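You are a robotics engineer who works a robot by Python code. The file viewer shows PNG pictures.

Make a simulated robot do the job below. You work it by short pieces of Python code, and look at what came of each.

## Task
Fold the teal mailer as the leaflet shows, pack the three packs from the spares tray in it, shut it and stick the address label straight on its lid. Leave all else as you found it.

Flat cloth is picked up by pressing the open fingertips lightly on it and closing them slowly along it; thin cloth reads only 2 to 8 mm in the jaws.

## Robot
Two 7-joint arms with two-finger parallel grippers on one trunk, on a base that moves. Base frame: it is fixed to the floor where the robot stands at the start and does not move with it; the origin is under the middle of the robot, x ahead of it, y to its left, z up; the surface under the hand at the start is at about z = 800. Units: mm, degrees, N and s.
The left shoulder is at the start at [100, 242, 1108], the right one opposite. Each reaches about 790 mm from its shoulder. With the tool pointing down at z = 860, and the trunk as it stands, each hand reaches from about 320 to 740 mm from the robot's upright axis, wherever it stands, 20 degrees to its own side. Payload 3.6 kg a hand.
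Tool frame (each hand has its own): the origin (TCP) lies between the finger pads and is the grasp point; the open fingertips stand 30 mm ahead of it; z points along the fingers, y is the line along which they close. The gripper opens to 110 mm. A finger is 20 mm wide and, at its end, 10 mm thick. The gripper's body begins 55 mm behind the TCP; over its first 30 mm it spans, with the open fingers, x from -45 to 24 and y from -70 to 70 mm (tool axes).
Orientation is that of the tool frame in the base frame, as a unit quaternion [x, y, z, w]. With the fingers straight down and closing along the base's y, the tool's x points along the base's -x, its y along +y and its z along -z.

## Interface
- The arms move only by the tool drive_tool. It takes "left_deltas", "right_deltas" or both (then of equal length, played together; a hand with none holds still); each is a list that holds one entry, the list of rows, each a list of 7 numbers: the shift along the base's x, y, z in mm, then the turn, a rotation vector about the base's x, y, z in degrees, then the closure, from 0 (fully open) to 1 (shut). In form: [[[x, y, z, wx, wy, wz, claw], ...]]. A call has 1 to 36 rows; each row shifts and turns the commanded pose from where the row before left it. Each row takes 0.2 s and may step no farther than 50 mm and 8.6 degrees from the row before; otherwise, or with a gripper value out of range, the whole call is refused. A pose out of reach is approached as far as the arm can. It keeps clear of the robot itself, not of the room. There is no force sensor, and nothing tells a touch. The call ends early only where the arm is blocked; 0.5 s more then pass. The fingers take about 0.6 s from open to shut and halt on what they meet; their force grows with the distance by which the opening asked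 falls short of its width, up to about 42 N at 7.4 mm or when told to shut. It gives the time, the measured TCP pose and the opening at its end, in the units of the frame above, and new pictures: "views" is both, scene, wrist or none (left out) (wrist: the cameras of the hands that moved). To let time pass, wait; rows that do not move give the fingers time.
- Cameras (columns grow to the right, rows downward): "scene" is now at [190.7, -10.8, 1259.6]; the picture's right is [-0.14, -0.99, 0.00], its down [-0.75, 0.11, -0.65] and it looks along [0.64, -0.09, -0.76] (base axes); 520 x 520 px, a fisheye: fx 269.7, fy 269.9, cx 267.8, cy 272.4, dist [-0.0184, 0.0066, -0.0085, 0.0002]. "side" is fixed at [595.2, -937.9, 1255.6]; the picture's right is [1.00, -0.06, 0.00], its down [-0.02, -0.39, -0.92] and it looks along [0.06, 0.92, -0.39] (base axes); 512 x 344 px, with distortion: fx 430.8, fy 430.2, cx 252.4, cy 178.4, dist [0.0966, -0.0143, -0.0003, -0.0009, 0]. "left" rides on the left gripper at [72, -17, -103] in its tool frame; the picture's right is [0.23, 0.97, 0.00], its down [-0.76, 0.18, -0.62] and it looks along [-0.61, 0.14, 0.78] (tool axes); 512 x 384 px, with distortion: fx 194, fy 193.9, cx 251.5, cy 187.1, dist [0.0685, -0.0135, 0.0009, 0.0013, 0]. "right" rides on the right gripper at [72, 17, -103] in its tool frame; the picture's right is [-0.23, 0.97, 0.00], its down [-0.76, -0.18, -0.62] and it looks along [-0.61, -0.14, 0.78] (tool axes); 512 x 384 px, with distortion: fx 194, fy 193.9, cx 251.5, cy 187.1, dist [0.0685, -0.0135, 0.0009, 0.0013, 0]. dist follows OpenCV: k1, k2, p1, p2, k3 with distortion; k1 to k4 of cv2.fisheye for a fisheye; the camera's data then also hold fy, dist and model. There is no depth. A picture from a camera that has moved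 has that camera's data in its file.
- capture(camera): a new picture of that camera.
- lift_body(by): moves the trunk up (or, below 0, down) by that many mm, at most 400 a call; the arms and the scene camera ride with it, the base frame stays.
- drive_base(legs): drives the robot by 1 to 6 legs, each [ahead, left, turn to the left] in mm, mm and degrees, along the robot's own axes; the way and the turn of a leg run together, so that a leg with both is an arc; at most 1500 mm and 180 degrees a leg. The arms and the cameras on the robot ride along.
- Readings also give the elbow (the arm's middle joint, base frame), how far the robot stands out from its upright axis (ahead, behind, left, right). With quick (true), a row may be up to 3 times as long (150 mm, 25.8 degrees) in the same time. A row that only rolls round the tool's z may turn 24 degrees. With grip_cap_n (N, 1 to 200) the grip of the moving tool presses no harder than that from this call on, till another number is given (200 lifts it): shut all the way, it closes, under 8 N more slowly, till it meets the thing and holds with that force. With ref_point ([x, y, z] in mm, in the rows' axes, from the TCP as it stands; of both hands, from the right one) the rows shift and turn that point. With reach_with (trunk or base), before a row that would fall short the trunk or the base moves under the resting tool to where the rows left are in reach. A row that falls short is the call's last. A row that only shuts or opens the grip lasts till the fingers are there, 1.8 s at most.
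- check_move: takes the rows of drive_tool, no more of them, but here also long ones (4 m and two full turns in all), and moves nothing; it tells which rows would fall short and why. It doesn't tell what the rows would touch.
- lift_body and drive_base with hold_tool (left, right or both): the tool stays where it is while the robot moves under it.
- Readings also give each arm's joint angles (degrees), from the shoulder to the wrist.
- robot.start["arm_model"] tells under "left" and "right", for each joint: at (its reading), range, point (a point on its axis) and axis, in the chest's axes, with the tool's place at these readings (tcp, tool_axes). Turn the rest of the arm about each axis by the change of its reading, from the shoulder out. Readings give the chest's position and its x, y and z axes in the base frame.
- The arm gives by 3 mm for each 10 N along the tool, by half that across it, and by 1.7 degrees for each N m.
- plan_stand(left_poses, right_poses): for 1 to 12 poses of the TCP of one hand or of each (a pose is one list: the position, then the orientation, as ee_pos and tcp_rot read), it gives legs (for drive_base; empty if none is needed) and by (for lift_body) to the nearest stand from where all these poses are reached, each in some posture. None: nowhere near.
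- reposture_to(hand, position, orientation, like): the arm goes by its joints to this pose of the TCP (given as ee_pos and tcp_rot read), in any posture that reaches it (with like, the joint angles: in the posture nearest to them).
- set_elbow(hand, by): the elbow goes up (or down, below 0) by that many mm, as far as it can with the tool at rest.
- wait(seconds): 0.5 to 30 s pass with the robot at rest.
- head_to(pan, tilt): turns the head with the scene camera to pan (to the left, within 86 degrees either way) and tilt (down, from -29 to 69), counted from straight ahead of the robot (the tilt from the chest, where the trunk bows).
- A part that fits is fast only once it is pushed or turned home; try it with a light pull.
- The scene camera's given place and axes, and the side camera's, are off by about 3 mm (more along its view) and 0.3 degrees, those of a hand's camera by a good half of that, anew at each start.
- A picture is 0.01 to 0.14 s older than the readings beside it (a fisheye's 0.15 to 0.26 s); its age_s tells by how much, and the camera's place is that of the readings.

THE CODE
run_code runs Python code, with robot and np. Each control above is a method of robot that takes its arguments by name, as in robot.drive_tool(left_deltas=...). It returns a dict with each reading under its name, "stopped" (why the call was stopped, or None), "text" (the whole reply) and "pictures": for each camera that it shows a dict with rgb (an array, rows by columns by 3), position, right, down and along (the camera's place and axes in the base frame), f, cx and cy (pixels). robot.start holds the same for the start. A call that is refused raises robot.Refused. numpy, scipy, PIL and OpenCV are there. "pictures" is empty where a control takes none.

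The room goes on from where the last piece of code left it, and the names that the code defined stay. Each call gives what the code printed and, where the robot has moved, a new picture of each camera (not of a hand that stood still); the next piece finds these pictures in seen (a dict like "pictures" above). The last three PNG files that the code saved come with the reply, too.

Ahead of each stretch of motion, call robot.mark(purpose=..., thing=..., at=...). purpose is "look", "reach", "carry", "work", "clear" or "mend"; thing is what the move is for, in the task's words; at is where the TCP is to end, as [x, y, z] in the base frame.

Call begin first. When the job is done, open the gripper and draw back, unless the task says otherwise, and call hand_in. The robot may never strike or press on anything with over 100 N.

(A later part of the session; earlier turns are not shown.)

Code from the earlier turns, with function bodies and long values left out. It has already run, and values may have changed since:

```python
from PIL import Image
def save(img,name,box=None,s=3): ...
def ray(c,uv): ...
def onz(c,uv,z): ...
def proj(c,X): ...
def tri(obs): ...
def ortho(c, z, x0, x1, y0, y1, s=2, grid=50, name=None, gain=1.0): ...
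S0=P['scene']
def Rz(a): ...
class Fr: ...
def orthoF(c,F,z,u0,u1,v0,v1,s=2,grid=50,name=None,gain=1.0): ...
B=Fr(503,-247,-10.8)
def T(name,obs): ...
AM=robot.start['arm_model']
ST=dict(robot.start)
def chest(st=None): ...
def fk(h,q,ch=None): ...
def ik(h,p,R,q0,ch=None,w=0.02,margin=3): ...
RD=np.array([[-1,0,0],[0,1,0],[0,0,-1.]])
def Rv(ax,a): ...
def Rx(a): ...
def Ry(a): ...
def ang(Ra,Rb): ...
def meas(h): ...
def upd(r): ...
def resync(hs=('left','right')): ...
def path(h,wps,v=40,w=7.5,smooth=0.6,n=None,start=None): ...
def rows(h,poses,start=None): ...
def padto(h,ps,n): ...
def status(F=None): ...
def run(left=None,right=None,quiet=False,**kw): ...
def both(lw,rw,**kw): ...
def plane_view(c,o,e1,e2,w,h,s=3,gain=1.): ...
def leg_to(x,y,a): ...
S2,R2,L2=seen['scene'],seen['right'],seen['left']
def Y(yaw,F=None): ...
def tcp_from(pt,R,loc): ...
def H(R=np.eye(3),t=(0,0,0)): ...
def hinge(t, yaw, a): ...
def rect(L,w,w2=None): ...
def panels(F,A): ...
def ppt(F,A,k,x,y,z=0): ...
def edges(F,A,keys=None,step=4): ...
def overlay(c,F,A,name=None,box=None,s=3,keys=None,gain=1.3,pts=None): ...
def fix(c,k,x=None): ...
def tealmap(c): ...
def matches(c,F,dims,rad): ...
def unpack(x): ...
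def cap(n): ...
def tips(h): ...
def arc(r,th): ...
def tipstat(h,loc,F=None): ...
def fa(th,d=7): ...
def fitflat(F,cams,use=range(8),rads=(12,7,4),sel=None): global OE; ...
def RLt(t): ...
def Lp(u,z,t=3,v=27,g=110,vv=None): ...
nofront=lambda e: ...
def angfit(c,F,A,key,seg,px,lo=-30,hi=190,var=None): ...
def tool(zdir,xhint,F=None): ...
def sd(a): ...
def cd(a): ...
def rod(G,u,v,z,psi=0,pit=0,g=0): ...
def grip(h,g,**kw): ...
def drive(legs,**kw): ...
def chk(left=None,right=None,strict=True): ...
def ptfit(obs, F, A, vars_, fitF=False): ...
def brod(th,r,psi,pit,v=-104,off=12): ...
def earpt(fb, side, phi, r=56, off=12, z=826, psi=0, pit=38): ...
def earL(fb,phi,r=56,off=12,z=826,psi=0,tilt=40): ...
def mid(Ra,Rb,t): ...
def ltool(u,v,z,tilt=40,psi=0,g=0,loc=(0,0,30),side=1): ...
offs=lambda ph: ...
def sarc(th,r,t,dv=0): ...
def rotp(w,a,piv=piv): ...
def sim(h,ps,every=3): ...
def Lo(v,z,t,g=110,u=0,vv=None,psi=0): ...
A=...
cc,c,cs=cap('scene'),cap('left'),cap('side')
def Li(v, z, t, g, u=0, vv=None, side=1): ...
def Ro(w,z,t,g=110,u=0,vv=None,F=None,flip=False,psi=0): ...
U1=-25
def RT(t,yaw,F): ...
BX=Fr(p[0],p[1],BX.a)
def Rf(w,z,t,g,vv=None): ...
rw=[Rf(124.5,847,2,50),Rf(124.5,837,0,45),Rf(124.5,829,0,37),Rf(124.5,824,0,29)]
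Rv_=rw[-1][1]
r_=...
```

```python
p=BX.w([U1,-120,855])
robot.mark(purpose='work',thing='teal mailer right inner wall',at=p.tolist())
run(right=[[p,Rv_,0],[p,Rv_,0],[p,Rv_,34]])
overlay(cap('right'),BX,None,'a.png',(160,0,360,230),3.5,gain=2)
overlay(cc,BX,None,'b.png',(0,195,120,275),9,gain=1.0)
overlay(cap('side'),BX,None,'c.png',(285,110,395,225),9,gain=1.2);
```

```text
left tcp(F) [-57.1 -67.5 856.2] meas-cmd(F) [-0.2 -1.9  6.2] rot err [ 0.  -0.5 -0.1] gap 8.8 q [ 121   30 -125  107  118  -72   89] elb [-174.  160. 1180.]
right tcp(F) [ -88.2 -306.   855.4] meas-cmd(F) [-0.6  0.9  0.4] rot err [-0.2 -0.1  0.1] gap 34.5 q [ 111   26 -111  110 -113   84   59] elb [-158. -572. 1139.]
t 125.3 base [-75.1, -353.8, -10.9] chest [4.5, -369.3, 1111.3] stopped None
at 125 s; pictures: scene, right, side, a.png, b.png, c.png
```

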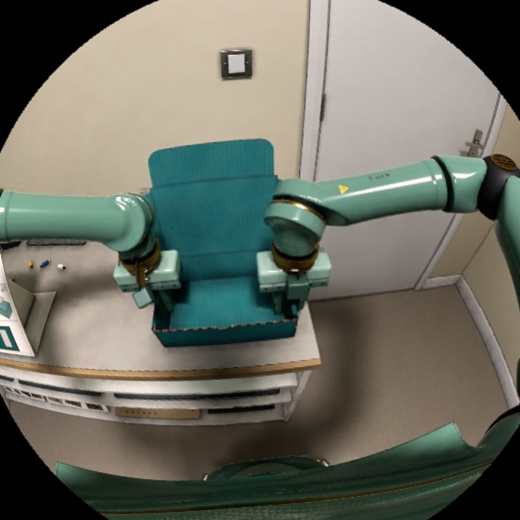

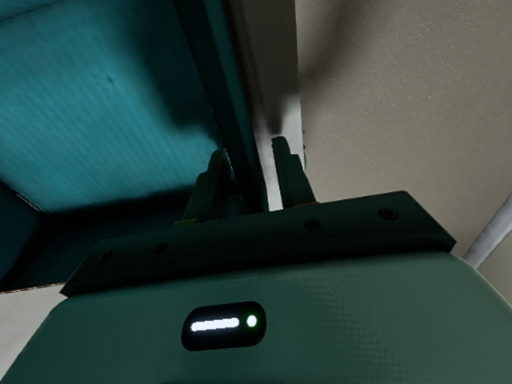

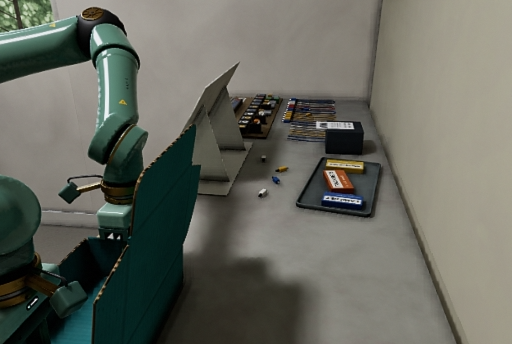

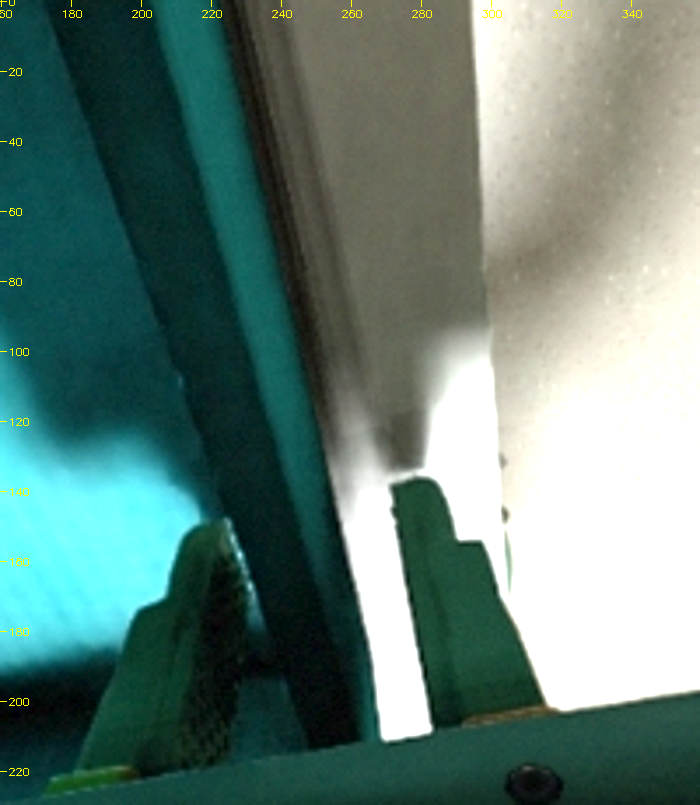

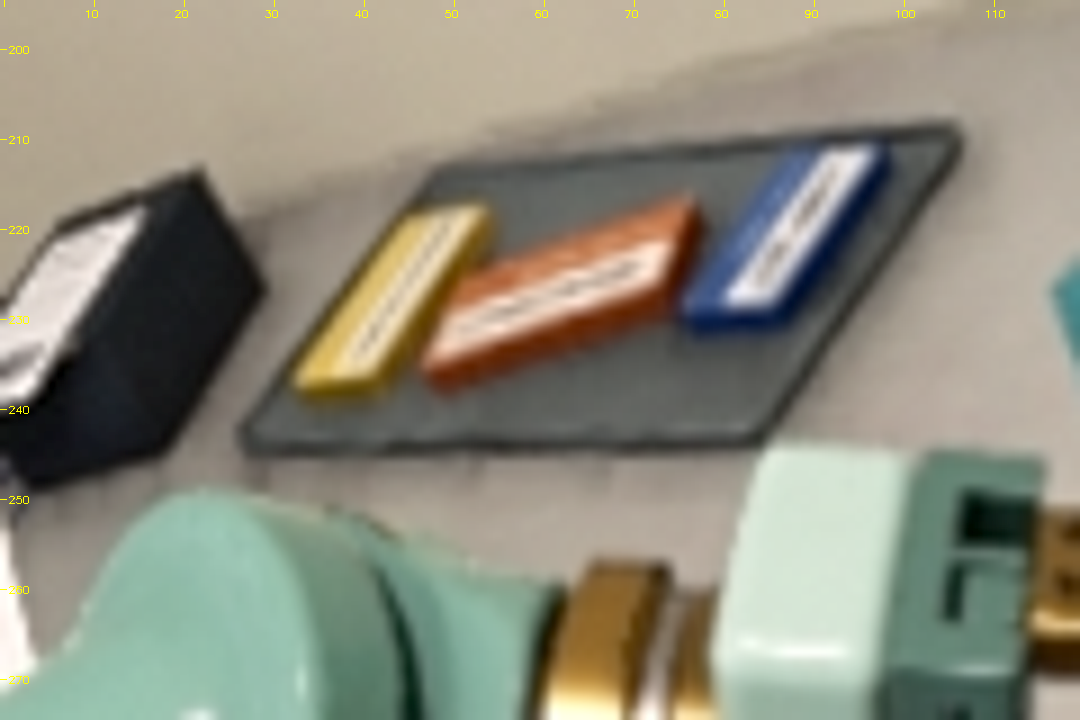

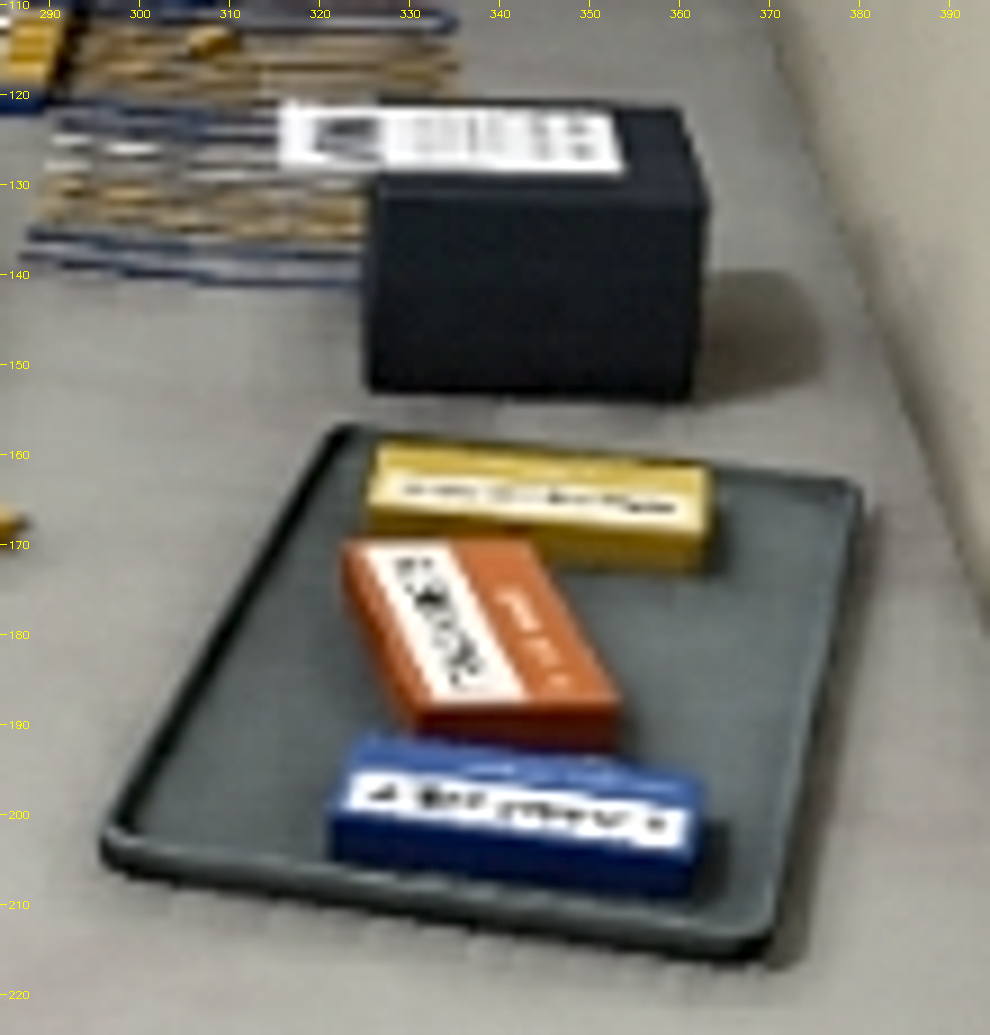

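```python
cs=cap('side');SC1=cc
def TB(name,a,b):
    X,r=tri([(SC1,a),(cs,b)]);print(name,B.l(X),r);return X
TB('blue near right',(86.5,229),(321,199.3));TB('blue far right',(98,210.7),(362,204.3));TB('blue near left',(75.5,229),(324.5,191))
TB('orange left near',(46.5,236),(322.3,169.7));TB('orange right far',(76.5,216.3),(353.3,187.7));TB('orange right near',(73,225.5),(330,187.7))
TB('yellow near left',(32.3,237),(326.3,158.5));TB('yellow far right',(54,217),(363.7,168.8));TB('yellow far left',(45,217.5),(363,161.5))
TB('label far right',(16,217.5),(353.7,128.8));TB('block far right',(22,213),(363.5,131.7));TB('block far right bottom',(29,226.5),(361.5,153.7))
orthoF(cs,B,822,180,420,190,560,3,name='a.png',gain=1.4);orthoF(SC1,B,822,180,420,190,560,3,name='b.png');
```

```text
blue near right [263.3 244.5 818.2] [array([-0.5, -0.7]), array([-0.4,  1.1])]
blue far right [353.5 232.9 817.8] [array([-0.3, -0.5]), array([-0.3,  0.8])]
blue near left [272.8 292.6 818.9] [array([-0.2, -0.3]), array([-0.2,  0.5])]
orange left near [270.2 426.3 820. ] [array([-0.2, -0.3]), array([-0.1,  0.4])]
orange right far [342.  318.1 820.9] [array([-0.1, -0.1]), array([-0. ,  0.2])]
orange right near [286.3 306.  823.7] [array([0., 0.]), array([ 0., -0.])]
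yellow near left [283.1 510.1 821.7] [array([-0.1, -0.1]), array([-0. ,  0.2])]
yellow far right [380.  449.7 818.9] [array([-0.1, -0.2]), array([-0. ,  0.3])]
yellow far left [383.1 497.  823.9] [array([0.1, 0.2]), array([ 0.2, -0.4])]
label far right [363.7 629.6 876.5] [array([-0., -0.]), array([0., 0.])]
block far right [390.8 612.9 872.9] [array([-0.1, -0.1]), array([-0. ,  0.2])]
block far right bottom [392.7 618.7 801.6] [array([-0.1, -0.1]), array([-0. ,  0.2])]
at 125 s; pictures: a.png, b.png
```

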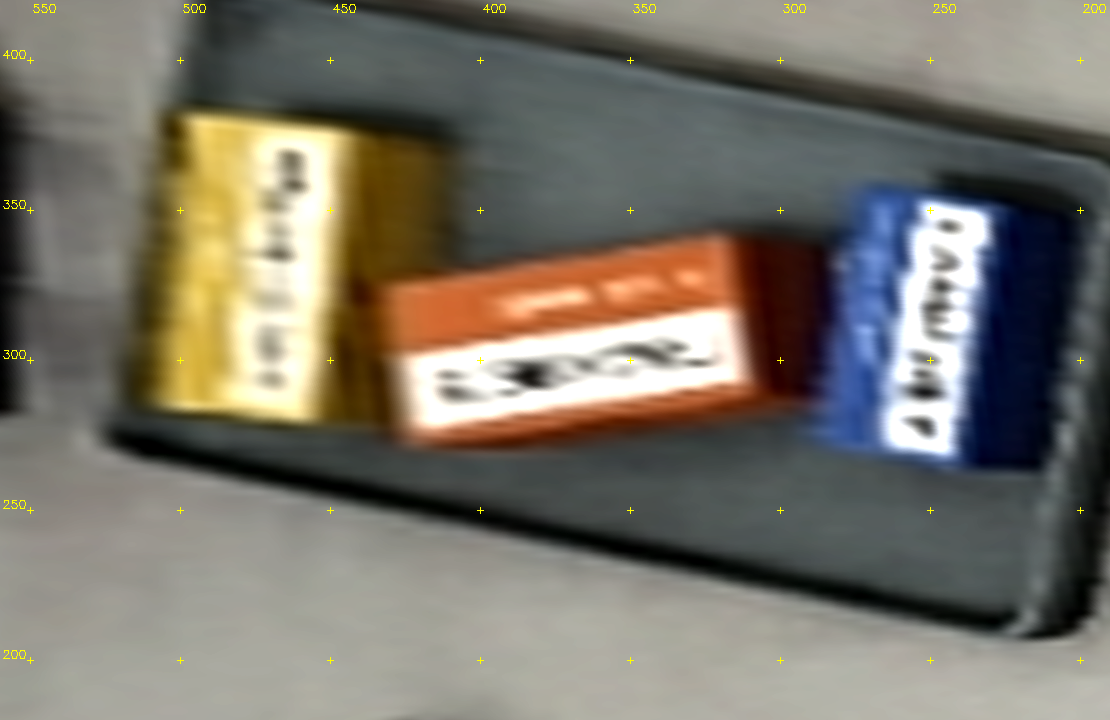

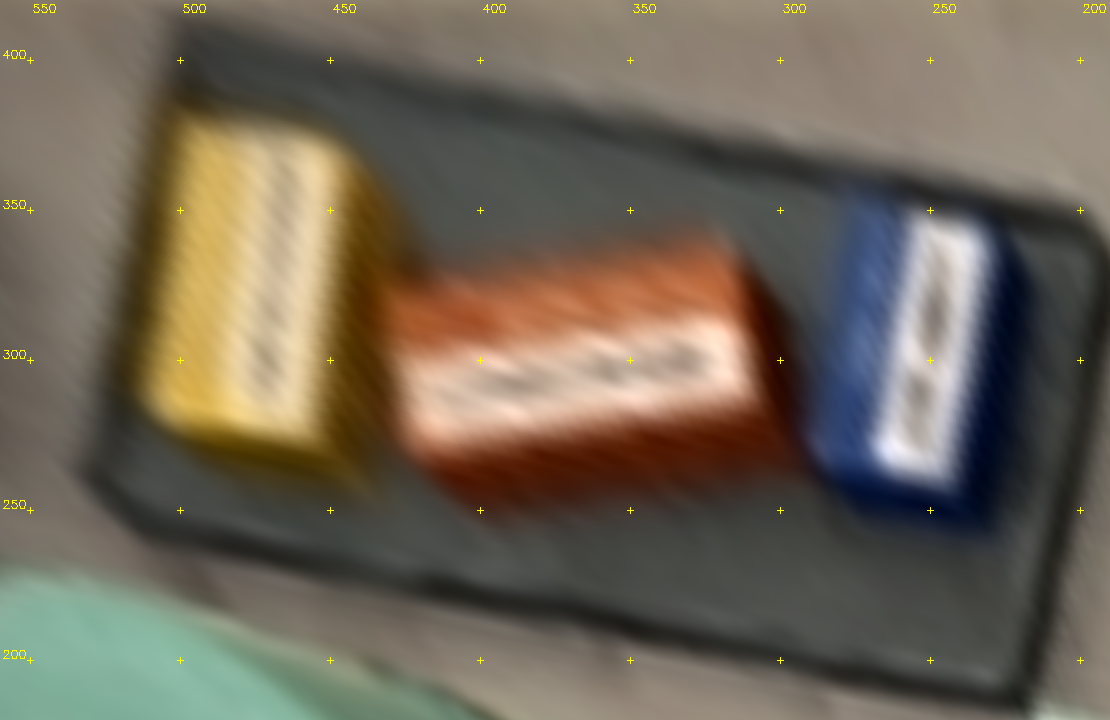

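```python
for j4 in(2,10,20,30,60,130,138,144):
    q=np.array(AM['right']['at']);q[3]=j4;P_=fk('right',q)[2];print(j4,round(np.linalg.norm(P_[5]-P_[1])),end='; ')
print()
def chest_at(u,v,hd,lift):
    # lift relative to the start height
    fx=np.interp(lift,[-140,-70,0,100,200],[140,112,80.5,40,10]);pt=np.interp(lift,[-140,-70,0,100,200],[23,18,12.9,6,2])
    F=Fr(*B.w([u,v,0])[:2],B.a+hd);return F.w([fx,3,1111+lift]),F.R@Ry(pt)
PK={'blue':(313,263,-8,48,818.5),'orange':(305,372,-81,56,821),'yellow':(332,481,-6,52,821)}
def pack_pose(n,tilt,z=806,camfwd=True,F=B,pos=None):
    u,v,a,w,t=PK[n]
    if pos is not None:u,v,a=pos
    if n=='orange' and pos is None:a+=180
    R=F.R@Rz(a)@Ry(-tilt)@(Rz(-180) if camfwd else np.eye(3))@RD
    return tcp_from(F.w([u,v,z+10*sd(abs(tilt))]),R,(0,0,30)),R
for (u,v,hd,lift) in[(-480,130,55,0),(-478,200,55,0),(-478,200,55,-70),(-478,170,65,0),(-478,170,65,-70),(-478,220,45,-70)]:
    o,C=chest_at(u,v,hd,lift);sh=o+C@np.array([19.3,-241.8,0]);out=[]
    for n in PK:
        p,R=pack_pose(n,22);out.append(round(np.linalg.norm(p-R[:,2]*190-sh)))
    for vv in(-80,-220):
        p,R=pack_pose('blue',22,pos=(65,vv,0));out.append(round(np.linalg.norm(p-R[:,2]*190-sh)))
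    print((u,v,hd,lift),B.l(sh).round(),out)
c=cap('scene');overlay(c,BX,None,'a.png',(60,350,420,500),3.3)
print(BX.l(onz(c,[(150,415),(250,420),(284,420)],0)),ST['stands out'])
```

```text
2 601; 10 603; 20 601; 30 595; 60 549; 130 307; 138 270; 144 242; 
(-480, 130, 55, 0) [-227.   74. 1107.] [509, 594, 640, 277, 373]
(-478, 200, 55, 0) [-225.  144. 1107.] [484, 570, 595, 320, 430]
(-478, 200, 55, -70) [-208.  170. 1035.] [452, 540, 559, 315, 434]
(-478, 170, 65, 0) [-220.  159. 1107.] [475, 561, 582, 327, 440]
(-478, 170, 65, -70) [-206.  187. 1035.] [447, 535, 548, 328, 449]
(-478, 220, 45, -70) [-217.  143. 1035.] [468, 555, 582, 300, 415]
[[ -58.8  482.4    0. ]
 [ -94.4    2.4    0. ]
 [-112.5 -149.6    0. ]] [558.0, 304.0, 451.0, 422.0]
at 125 s; pictures: a.png
```

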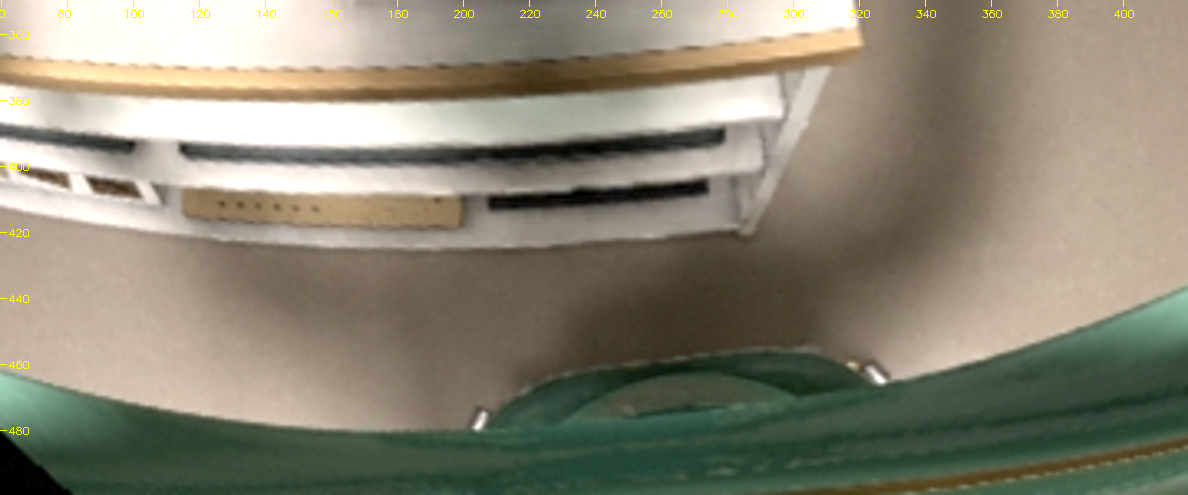

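```python
import inspect, time
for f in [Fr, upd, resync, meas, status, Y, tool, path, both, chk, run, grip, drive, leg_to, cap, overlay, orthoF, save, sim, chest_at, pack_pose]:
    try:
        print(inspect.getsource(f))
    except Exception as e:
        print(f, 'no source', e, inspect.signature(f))
print(A); print(PK)
c=cap('scene'); s=cap('side')
save(c['rgb'],'sc.png') if False else None
```

```text
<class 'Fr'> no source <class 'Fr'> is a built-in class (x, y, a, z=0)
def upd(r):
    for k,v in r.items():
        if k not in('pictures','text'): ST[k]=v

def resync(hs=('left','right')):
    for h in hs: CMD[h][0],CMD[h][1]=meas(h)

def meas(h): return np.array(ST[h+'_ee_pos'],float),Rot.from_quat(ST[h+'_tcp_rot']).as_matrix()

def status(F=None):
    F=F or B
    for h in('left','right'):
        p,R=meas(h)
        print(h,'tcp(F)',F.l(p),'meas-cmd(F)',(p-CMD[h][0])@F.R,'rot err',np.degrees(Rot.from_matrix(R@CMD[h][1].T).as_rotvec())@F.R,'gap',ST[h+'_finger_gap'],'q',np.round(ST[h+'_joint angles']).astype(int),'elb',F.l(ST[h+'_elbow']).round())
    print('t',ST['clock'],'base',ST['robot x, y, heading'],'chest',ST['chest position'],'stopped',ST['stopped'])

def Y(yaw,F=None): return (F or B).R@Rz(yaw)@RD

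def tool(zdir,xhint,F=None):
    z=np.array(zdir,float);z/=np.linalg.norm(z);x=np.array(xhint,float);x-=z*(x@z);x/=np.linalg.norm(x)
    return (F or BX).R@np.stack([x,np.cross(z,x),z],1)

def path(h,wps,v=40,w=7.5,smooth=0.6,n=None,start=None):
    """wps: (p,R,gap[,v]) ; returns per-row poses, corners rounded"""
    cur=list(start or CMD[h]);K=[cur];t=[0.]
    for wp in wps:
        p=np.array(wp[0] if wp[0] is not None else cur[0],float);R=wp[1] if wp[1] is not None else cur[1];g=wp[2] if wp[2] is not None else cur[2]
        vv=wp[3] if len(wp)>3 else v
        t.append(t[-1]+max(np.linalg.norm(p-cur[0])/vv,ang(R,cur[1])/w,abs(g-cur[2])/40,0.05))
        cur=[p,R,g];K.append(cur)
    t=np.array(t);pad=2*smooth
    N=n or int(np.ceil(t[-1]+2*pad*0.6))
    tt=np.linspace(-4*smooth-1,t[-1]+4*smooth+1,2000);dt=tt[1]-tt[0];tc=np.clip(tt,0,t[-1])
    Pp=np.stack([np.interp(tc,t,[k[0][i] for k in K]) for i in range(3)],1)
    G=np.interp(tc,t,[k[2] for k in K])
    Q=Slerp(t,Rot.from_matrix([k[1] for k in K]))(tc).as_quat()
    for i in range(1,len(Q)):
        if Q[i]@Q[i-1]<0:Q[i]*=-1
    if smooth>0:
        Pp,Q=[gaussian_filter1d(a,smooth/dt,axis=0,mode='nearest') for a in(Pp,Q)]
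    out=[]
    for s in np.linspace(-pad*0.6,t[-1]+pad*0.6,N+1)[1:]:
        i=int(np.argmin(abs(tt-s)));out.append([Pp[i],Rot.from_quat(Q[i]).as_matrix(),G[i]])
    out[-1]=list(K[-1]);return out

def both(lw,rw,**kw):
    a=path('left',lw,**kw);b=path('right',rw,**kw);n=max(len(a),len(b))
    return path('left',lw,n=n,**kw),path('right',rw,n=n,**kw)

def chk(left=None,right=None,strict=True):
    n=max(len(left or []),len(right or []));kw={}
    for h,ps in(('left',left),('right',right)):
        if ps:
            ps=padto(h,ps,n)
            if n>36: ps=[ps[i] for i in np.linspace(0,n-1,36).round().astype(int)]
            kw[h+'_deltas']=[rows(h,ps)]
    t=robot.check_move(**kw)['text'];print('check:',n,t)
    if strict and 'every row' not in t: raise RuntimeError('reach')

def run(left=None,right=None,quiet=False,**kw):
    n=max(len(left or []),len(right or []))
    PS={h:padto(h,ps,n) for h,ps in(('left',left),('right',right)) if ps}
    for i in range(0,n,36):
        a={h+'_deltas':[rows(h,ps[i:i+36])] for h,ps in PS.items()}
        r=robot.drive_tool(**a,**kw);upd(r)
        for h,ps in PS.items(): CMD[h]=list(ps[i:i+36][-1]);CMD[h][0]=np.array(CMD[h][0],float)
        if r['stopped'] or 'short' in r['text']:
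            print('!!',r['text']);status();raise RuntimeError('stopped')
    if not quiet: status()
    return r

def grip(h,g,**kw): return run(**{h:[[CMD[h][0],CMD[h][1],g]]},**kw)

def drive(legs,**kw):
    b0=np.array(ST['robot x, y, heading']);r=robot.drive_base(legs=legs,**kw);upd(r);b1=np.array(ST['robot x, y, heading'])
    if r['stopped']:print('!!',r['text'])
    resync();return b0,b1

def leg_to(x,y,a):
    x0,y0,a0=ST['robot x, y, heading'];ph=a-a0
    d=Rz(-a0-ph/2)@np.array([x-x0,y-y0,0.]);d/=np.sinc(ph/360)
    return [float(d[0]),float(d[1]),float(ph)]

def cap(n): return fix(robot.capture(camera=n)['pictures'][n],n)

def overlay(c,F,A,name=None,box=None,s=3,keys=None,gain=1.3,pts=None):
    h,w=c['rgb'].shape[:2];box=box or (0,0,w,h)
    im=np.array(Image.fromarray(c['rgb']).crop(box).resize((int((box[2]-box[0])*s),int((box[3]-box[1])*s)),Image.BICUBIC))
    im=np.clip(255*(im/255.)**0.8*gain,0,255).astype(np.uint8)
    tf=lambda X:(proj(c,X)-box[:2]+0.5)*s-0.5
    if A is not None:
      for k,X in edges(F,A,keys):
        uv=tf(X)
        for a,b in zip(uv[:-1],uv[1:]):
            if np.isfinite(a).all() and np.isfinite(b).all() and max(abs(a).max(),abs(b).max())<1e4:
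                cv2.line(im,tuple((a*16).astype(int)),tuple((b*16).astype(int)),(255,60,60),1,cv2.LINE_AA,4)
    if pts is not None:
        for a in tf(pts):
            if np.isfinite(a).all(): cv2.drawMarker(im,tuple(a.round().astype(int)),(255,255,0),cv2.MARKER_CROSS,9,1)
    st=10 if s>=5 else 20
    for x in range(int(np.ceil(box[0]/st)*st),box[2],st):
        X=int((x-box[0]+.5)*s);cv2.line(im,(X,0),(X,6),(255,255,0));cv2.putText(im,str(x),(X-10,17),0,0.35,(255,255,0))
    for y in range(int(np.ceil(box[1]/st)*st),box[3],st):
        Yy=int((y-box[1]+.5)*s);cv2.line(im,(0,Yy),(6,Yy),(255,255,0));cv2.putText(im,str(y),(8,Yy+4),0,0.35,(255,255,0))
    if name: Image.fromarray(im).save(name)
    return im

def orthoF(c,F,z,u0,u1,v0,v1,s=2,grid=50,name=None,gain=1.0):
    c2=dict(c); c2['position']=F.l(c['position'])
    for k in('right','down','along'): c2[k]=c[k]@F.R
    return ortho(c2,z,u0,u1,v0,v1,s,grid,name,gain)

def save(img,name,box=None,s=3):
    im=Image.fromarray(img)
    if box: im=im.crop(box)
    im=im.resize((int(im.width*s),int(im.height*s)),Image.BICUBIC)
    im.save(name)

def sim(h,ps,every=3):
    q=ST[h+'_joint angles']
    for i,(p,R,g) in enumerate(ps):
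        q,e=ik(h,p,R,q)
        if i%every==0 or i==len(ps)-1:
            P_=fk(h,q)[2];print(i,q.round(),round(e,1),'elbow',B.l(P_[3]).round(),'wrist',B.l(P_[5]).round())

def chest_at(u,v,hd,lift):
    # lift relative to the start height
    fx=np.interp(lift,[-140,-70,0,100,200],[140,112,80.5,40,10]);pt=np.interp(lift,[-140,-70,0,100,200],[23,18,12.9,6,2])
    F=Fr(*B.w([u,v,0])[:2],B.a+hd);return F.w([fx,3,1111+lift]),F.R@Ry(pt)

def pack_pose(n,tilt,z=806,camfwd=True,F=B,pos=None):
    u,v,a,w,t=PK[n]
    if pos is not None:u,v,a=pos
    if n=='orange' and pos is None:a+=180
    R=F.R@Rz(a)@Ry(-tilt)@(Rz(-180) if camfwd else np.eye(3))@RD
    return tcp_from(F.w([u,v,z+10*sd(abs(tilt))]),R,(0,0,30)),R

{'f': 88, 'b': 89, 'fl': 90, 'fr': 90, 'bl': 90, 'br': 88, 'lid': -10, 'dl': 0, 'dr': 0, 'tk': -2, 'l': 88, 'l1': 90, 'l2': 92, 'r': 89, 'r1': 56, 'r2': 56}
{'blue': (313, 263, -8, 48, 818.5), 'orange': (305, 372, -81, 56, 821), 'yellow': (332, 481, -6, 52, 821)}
at 125 s; pictures: none, as the robot has not moved
```

```python
A['r1']=90;A['r2']=92
c=cap('scene'); s=cap('side'); l=cap('left'); r=cap('right')
overlay(c,BX,None,'a.png',s=2,gain=1.1)
overlay(s,BX,None,'b.png',s=2,gain=1.1)
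overlay(SC1,BX,None,'c.png',s=2,gain=1.1)
status()
```

```text
left tcp(F) [-57.1 -67.5 856.2] meas-cmd(F) [-0.2 -1.9  6.2] rot err [ 0.  -0.5 -0.1] gap 8.8 q [ 121   30 -125  107  118  -72   89] elb [-174.  160. 1180.]
right tcp(F) [ -88.2 -306.   855.4] meas-cmd(F) [-0.6  0.9  0.4] rot err [-0.2 -0.1  0.1] gap 34.5 q [ 111   26 -111  110 -113   84   59] elb [-158. -572. 1139.]
t 125.3 base [-75.1, -353.8, -10.9] chest [4.5, -369.3, 1111.3] stopped None
at 125 s; pictures: a.png, b.png, c.png
```

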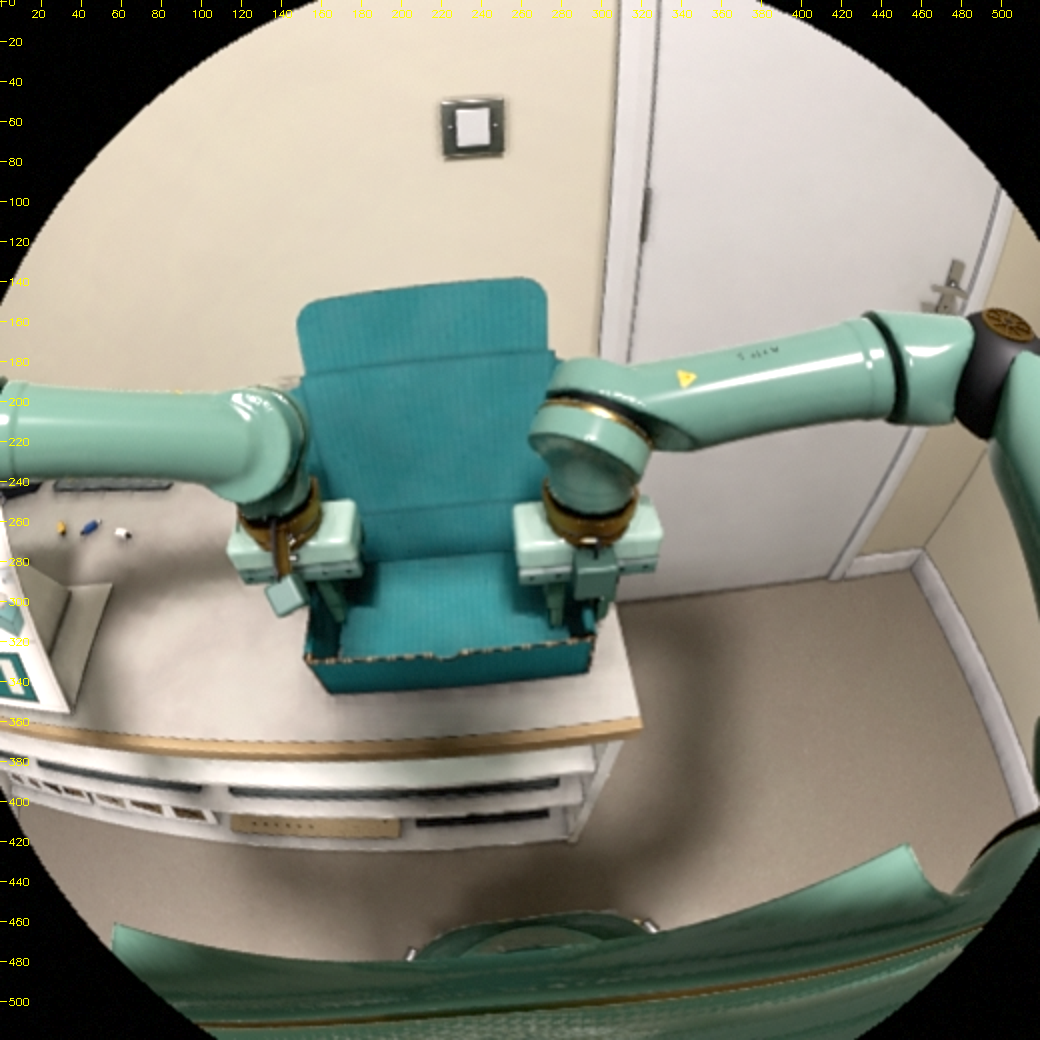

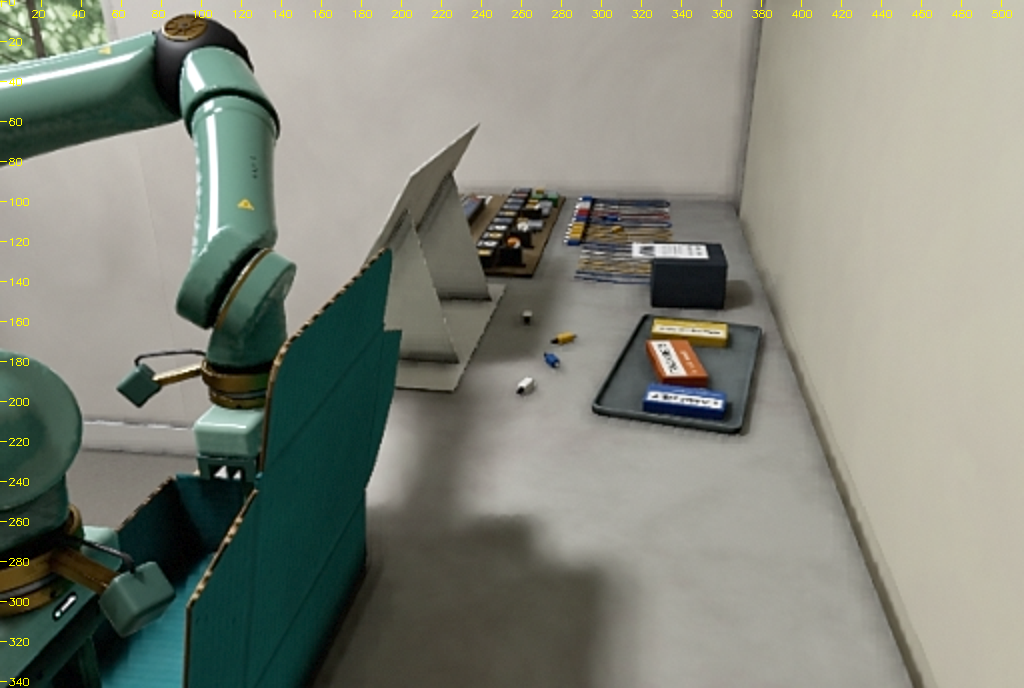

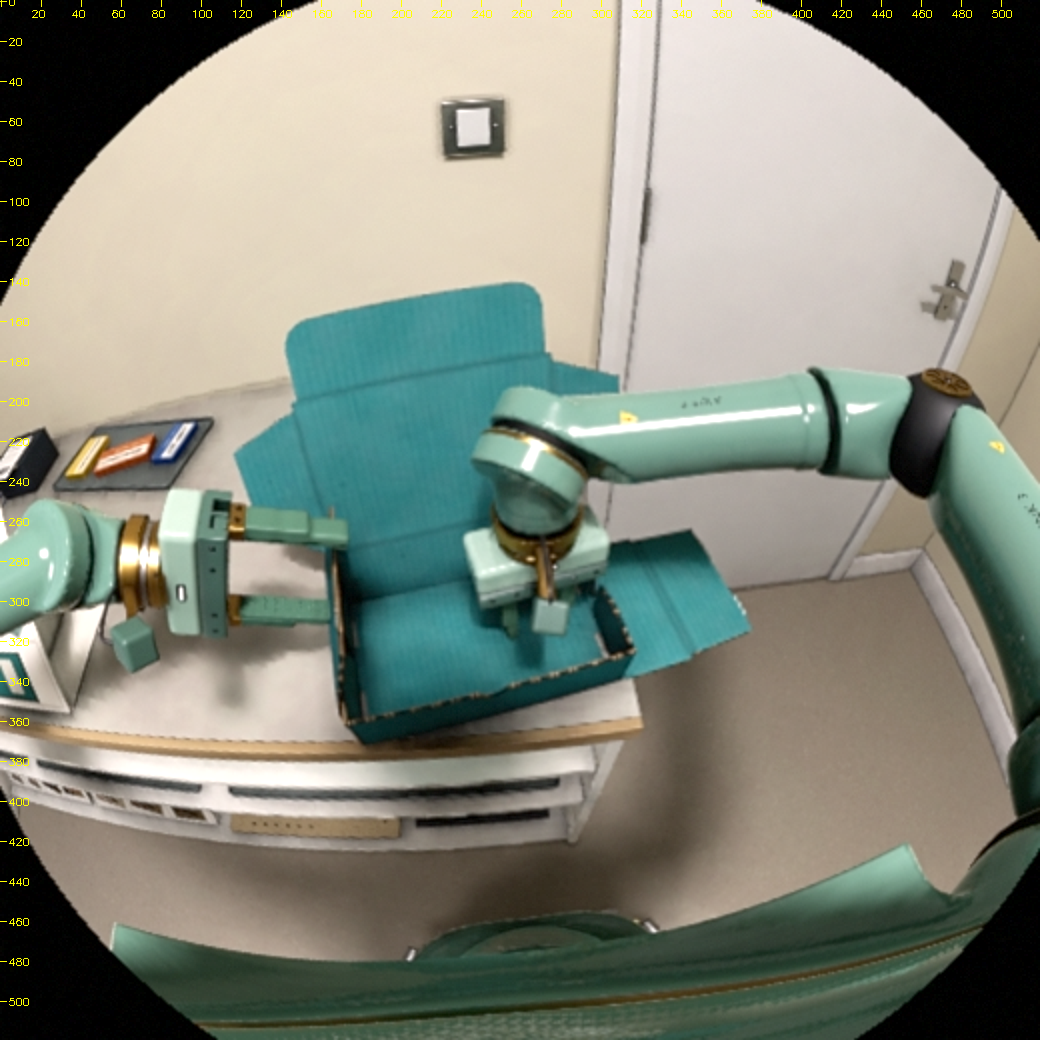

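```python
import os,glob
print(os.getcwd()); print(sorted([(round(os.path.getmtime(f))%100000,f) for f in glob.glob('*.png')]))
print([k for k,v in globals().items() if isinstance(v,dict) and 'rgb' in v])
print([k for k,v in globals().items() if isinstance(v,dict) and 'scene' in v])
```

```text
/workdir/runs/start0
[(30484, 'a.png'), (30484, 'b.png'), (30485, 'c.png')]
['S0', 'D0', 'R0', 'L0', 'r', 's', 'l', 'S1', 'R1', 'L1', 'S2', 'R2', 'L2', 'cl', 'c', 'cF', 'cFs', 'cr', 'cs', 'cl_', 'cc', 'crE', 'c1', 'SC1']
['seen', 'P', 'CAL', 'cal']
at 125 s; pictures: none, as the robot has not moved
```

```python
ims=[]
for k in ['S0','L0','S1','L1','S2','L2']:
    im=Image.fromarray(globals()[k]['rgb']).resize((520,520 if k[0]=='S' else 390)); ims.append(im)
W=Image.new('RGB',(1560,910))
for i,k in enumerate([0,2,4]): W.paste(ims[k],(520*i,0)); W.paste(ims[k+1],(520*i,520))
W.save('a.png')
```

```text
at 125 s; pictures: a.png
```

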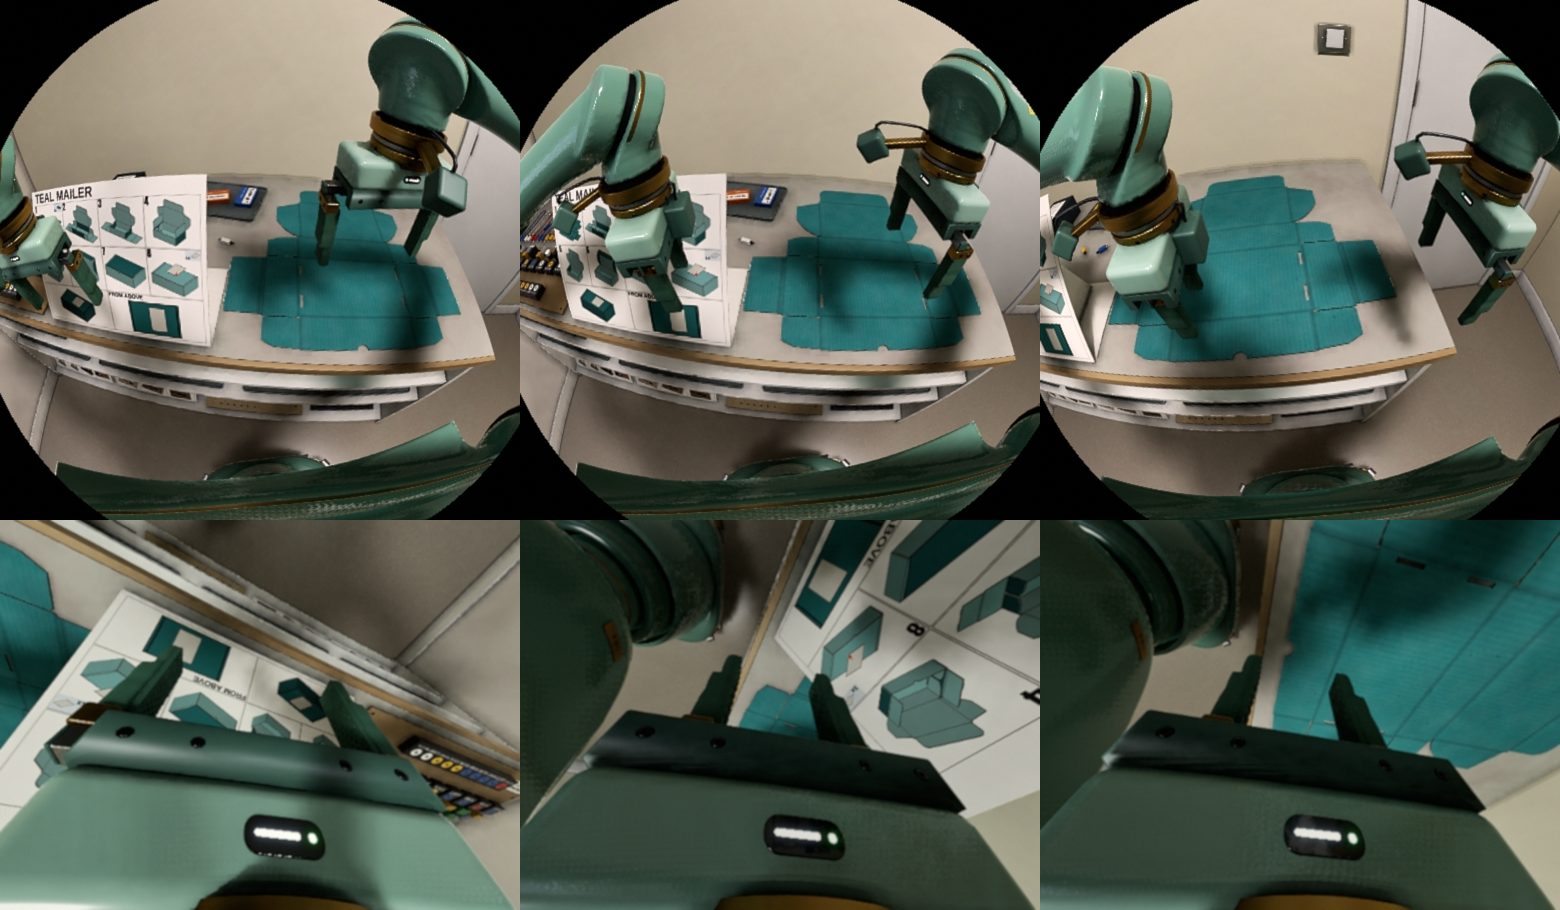

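```python
p,R=meas('right')
pts=[p+R@np.array([10,sy*(34.5/2+t),z]) for sy in(-1,1) for t in(0,10,20) for z in(30,0,-30,-55)]
overlay(c,BX,None,'a.png',box=(250,255,320,325),s=12,gain=1.5,pts=np.array(pts))
save(S0['rgb'],'b.png',box=(300,140,480,290),s=6)
save(S2['rgb'],'c.png',box=(380,190,520,340),s=6)
P_=fk('right',ST['right_joint angles'])[2]; print([B.l(x).round() for x in P_]); print(np.linalg.norm(np.diff(np.array(P_),axis=0),axis=1))
print(robot.start['arm_model']['right'])
```

```text
[array([-449., -387., 1107.]), array([-449., -455., 1107.]), array([-366., -497., 1119.]), array([-159., -570., 1139.]), array([-118., -488., 1110.]), array([ -90., -305., 1046.]), array([ -90., -305.,  991.])]
[ 68.1  93.6 220.3  96.7 195.8  55. ]
{'at': [128.69, 44.12, -86.91, 125.07, -102.66, 118.52, -137.1], 'range': [[-66.0, 170.0], [-23.0, 147.0], [-147.0, 147.0], [2.0, 144.0], [-164.0, 164.0], [-164.0, 164.0], [-172.0, 172.0]], 'point': [[19.3, -173.7, 0.2], [19.3, -241.8, 0.2], [71.8, -306.9, 42.2], [208.9, -438.1, 154.1], [239.5, -351.7, 185.0], [258.0, -158.5, 211.0], [270.3, -158.5, 157.4]], 'axis': [[0.0, -1.0, 0.0], [0.6255, 0.0, -0.7802], [0.5601, -0.6962, 0.449], [-0.6538, -0.0387, 0.7556], [0.0946, 0.9867, 0.1323], [-0.4629, 0.6343, -0.6192], [0.2234, 0.0, -0.9747]], 'slides': [False, False, False, False, False, False, False], 'tcp': [300.5, -158.5, 25.8], 'tool_axes': [[-0.9747, 0.0, -0.2234], [0.0, 1.0, 0.0], [0.2234, 0.0, -0.9747]]}
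at 125 s; pictures: a.png, b.png, c.png
```

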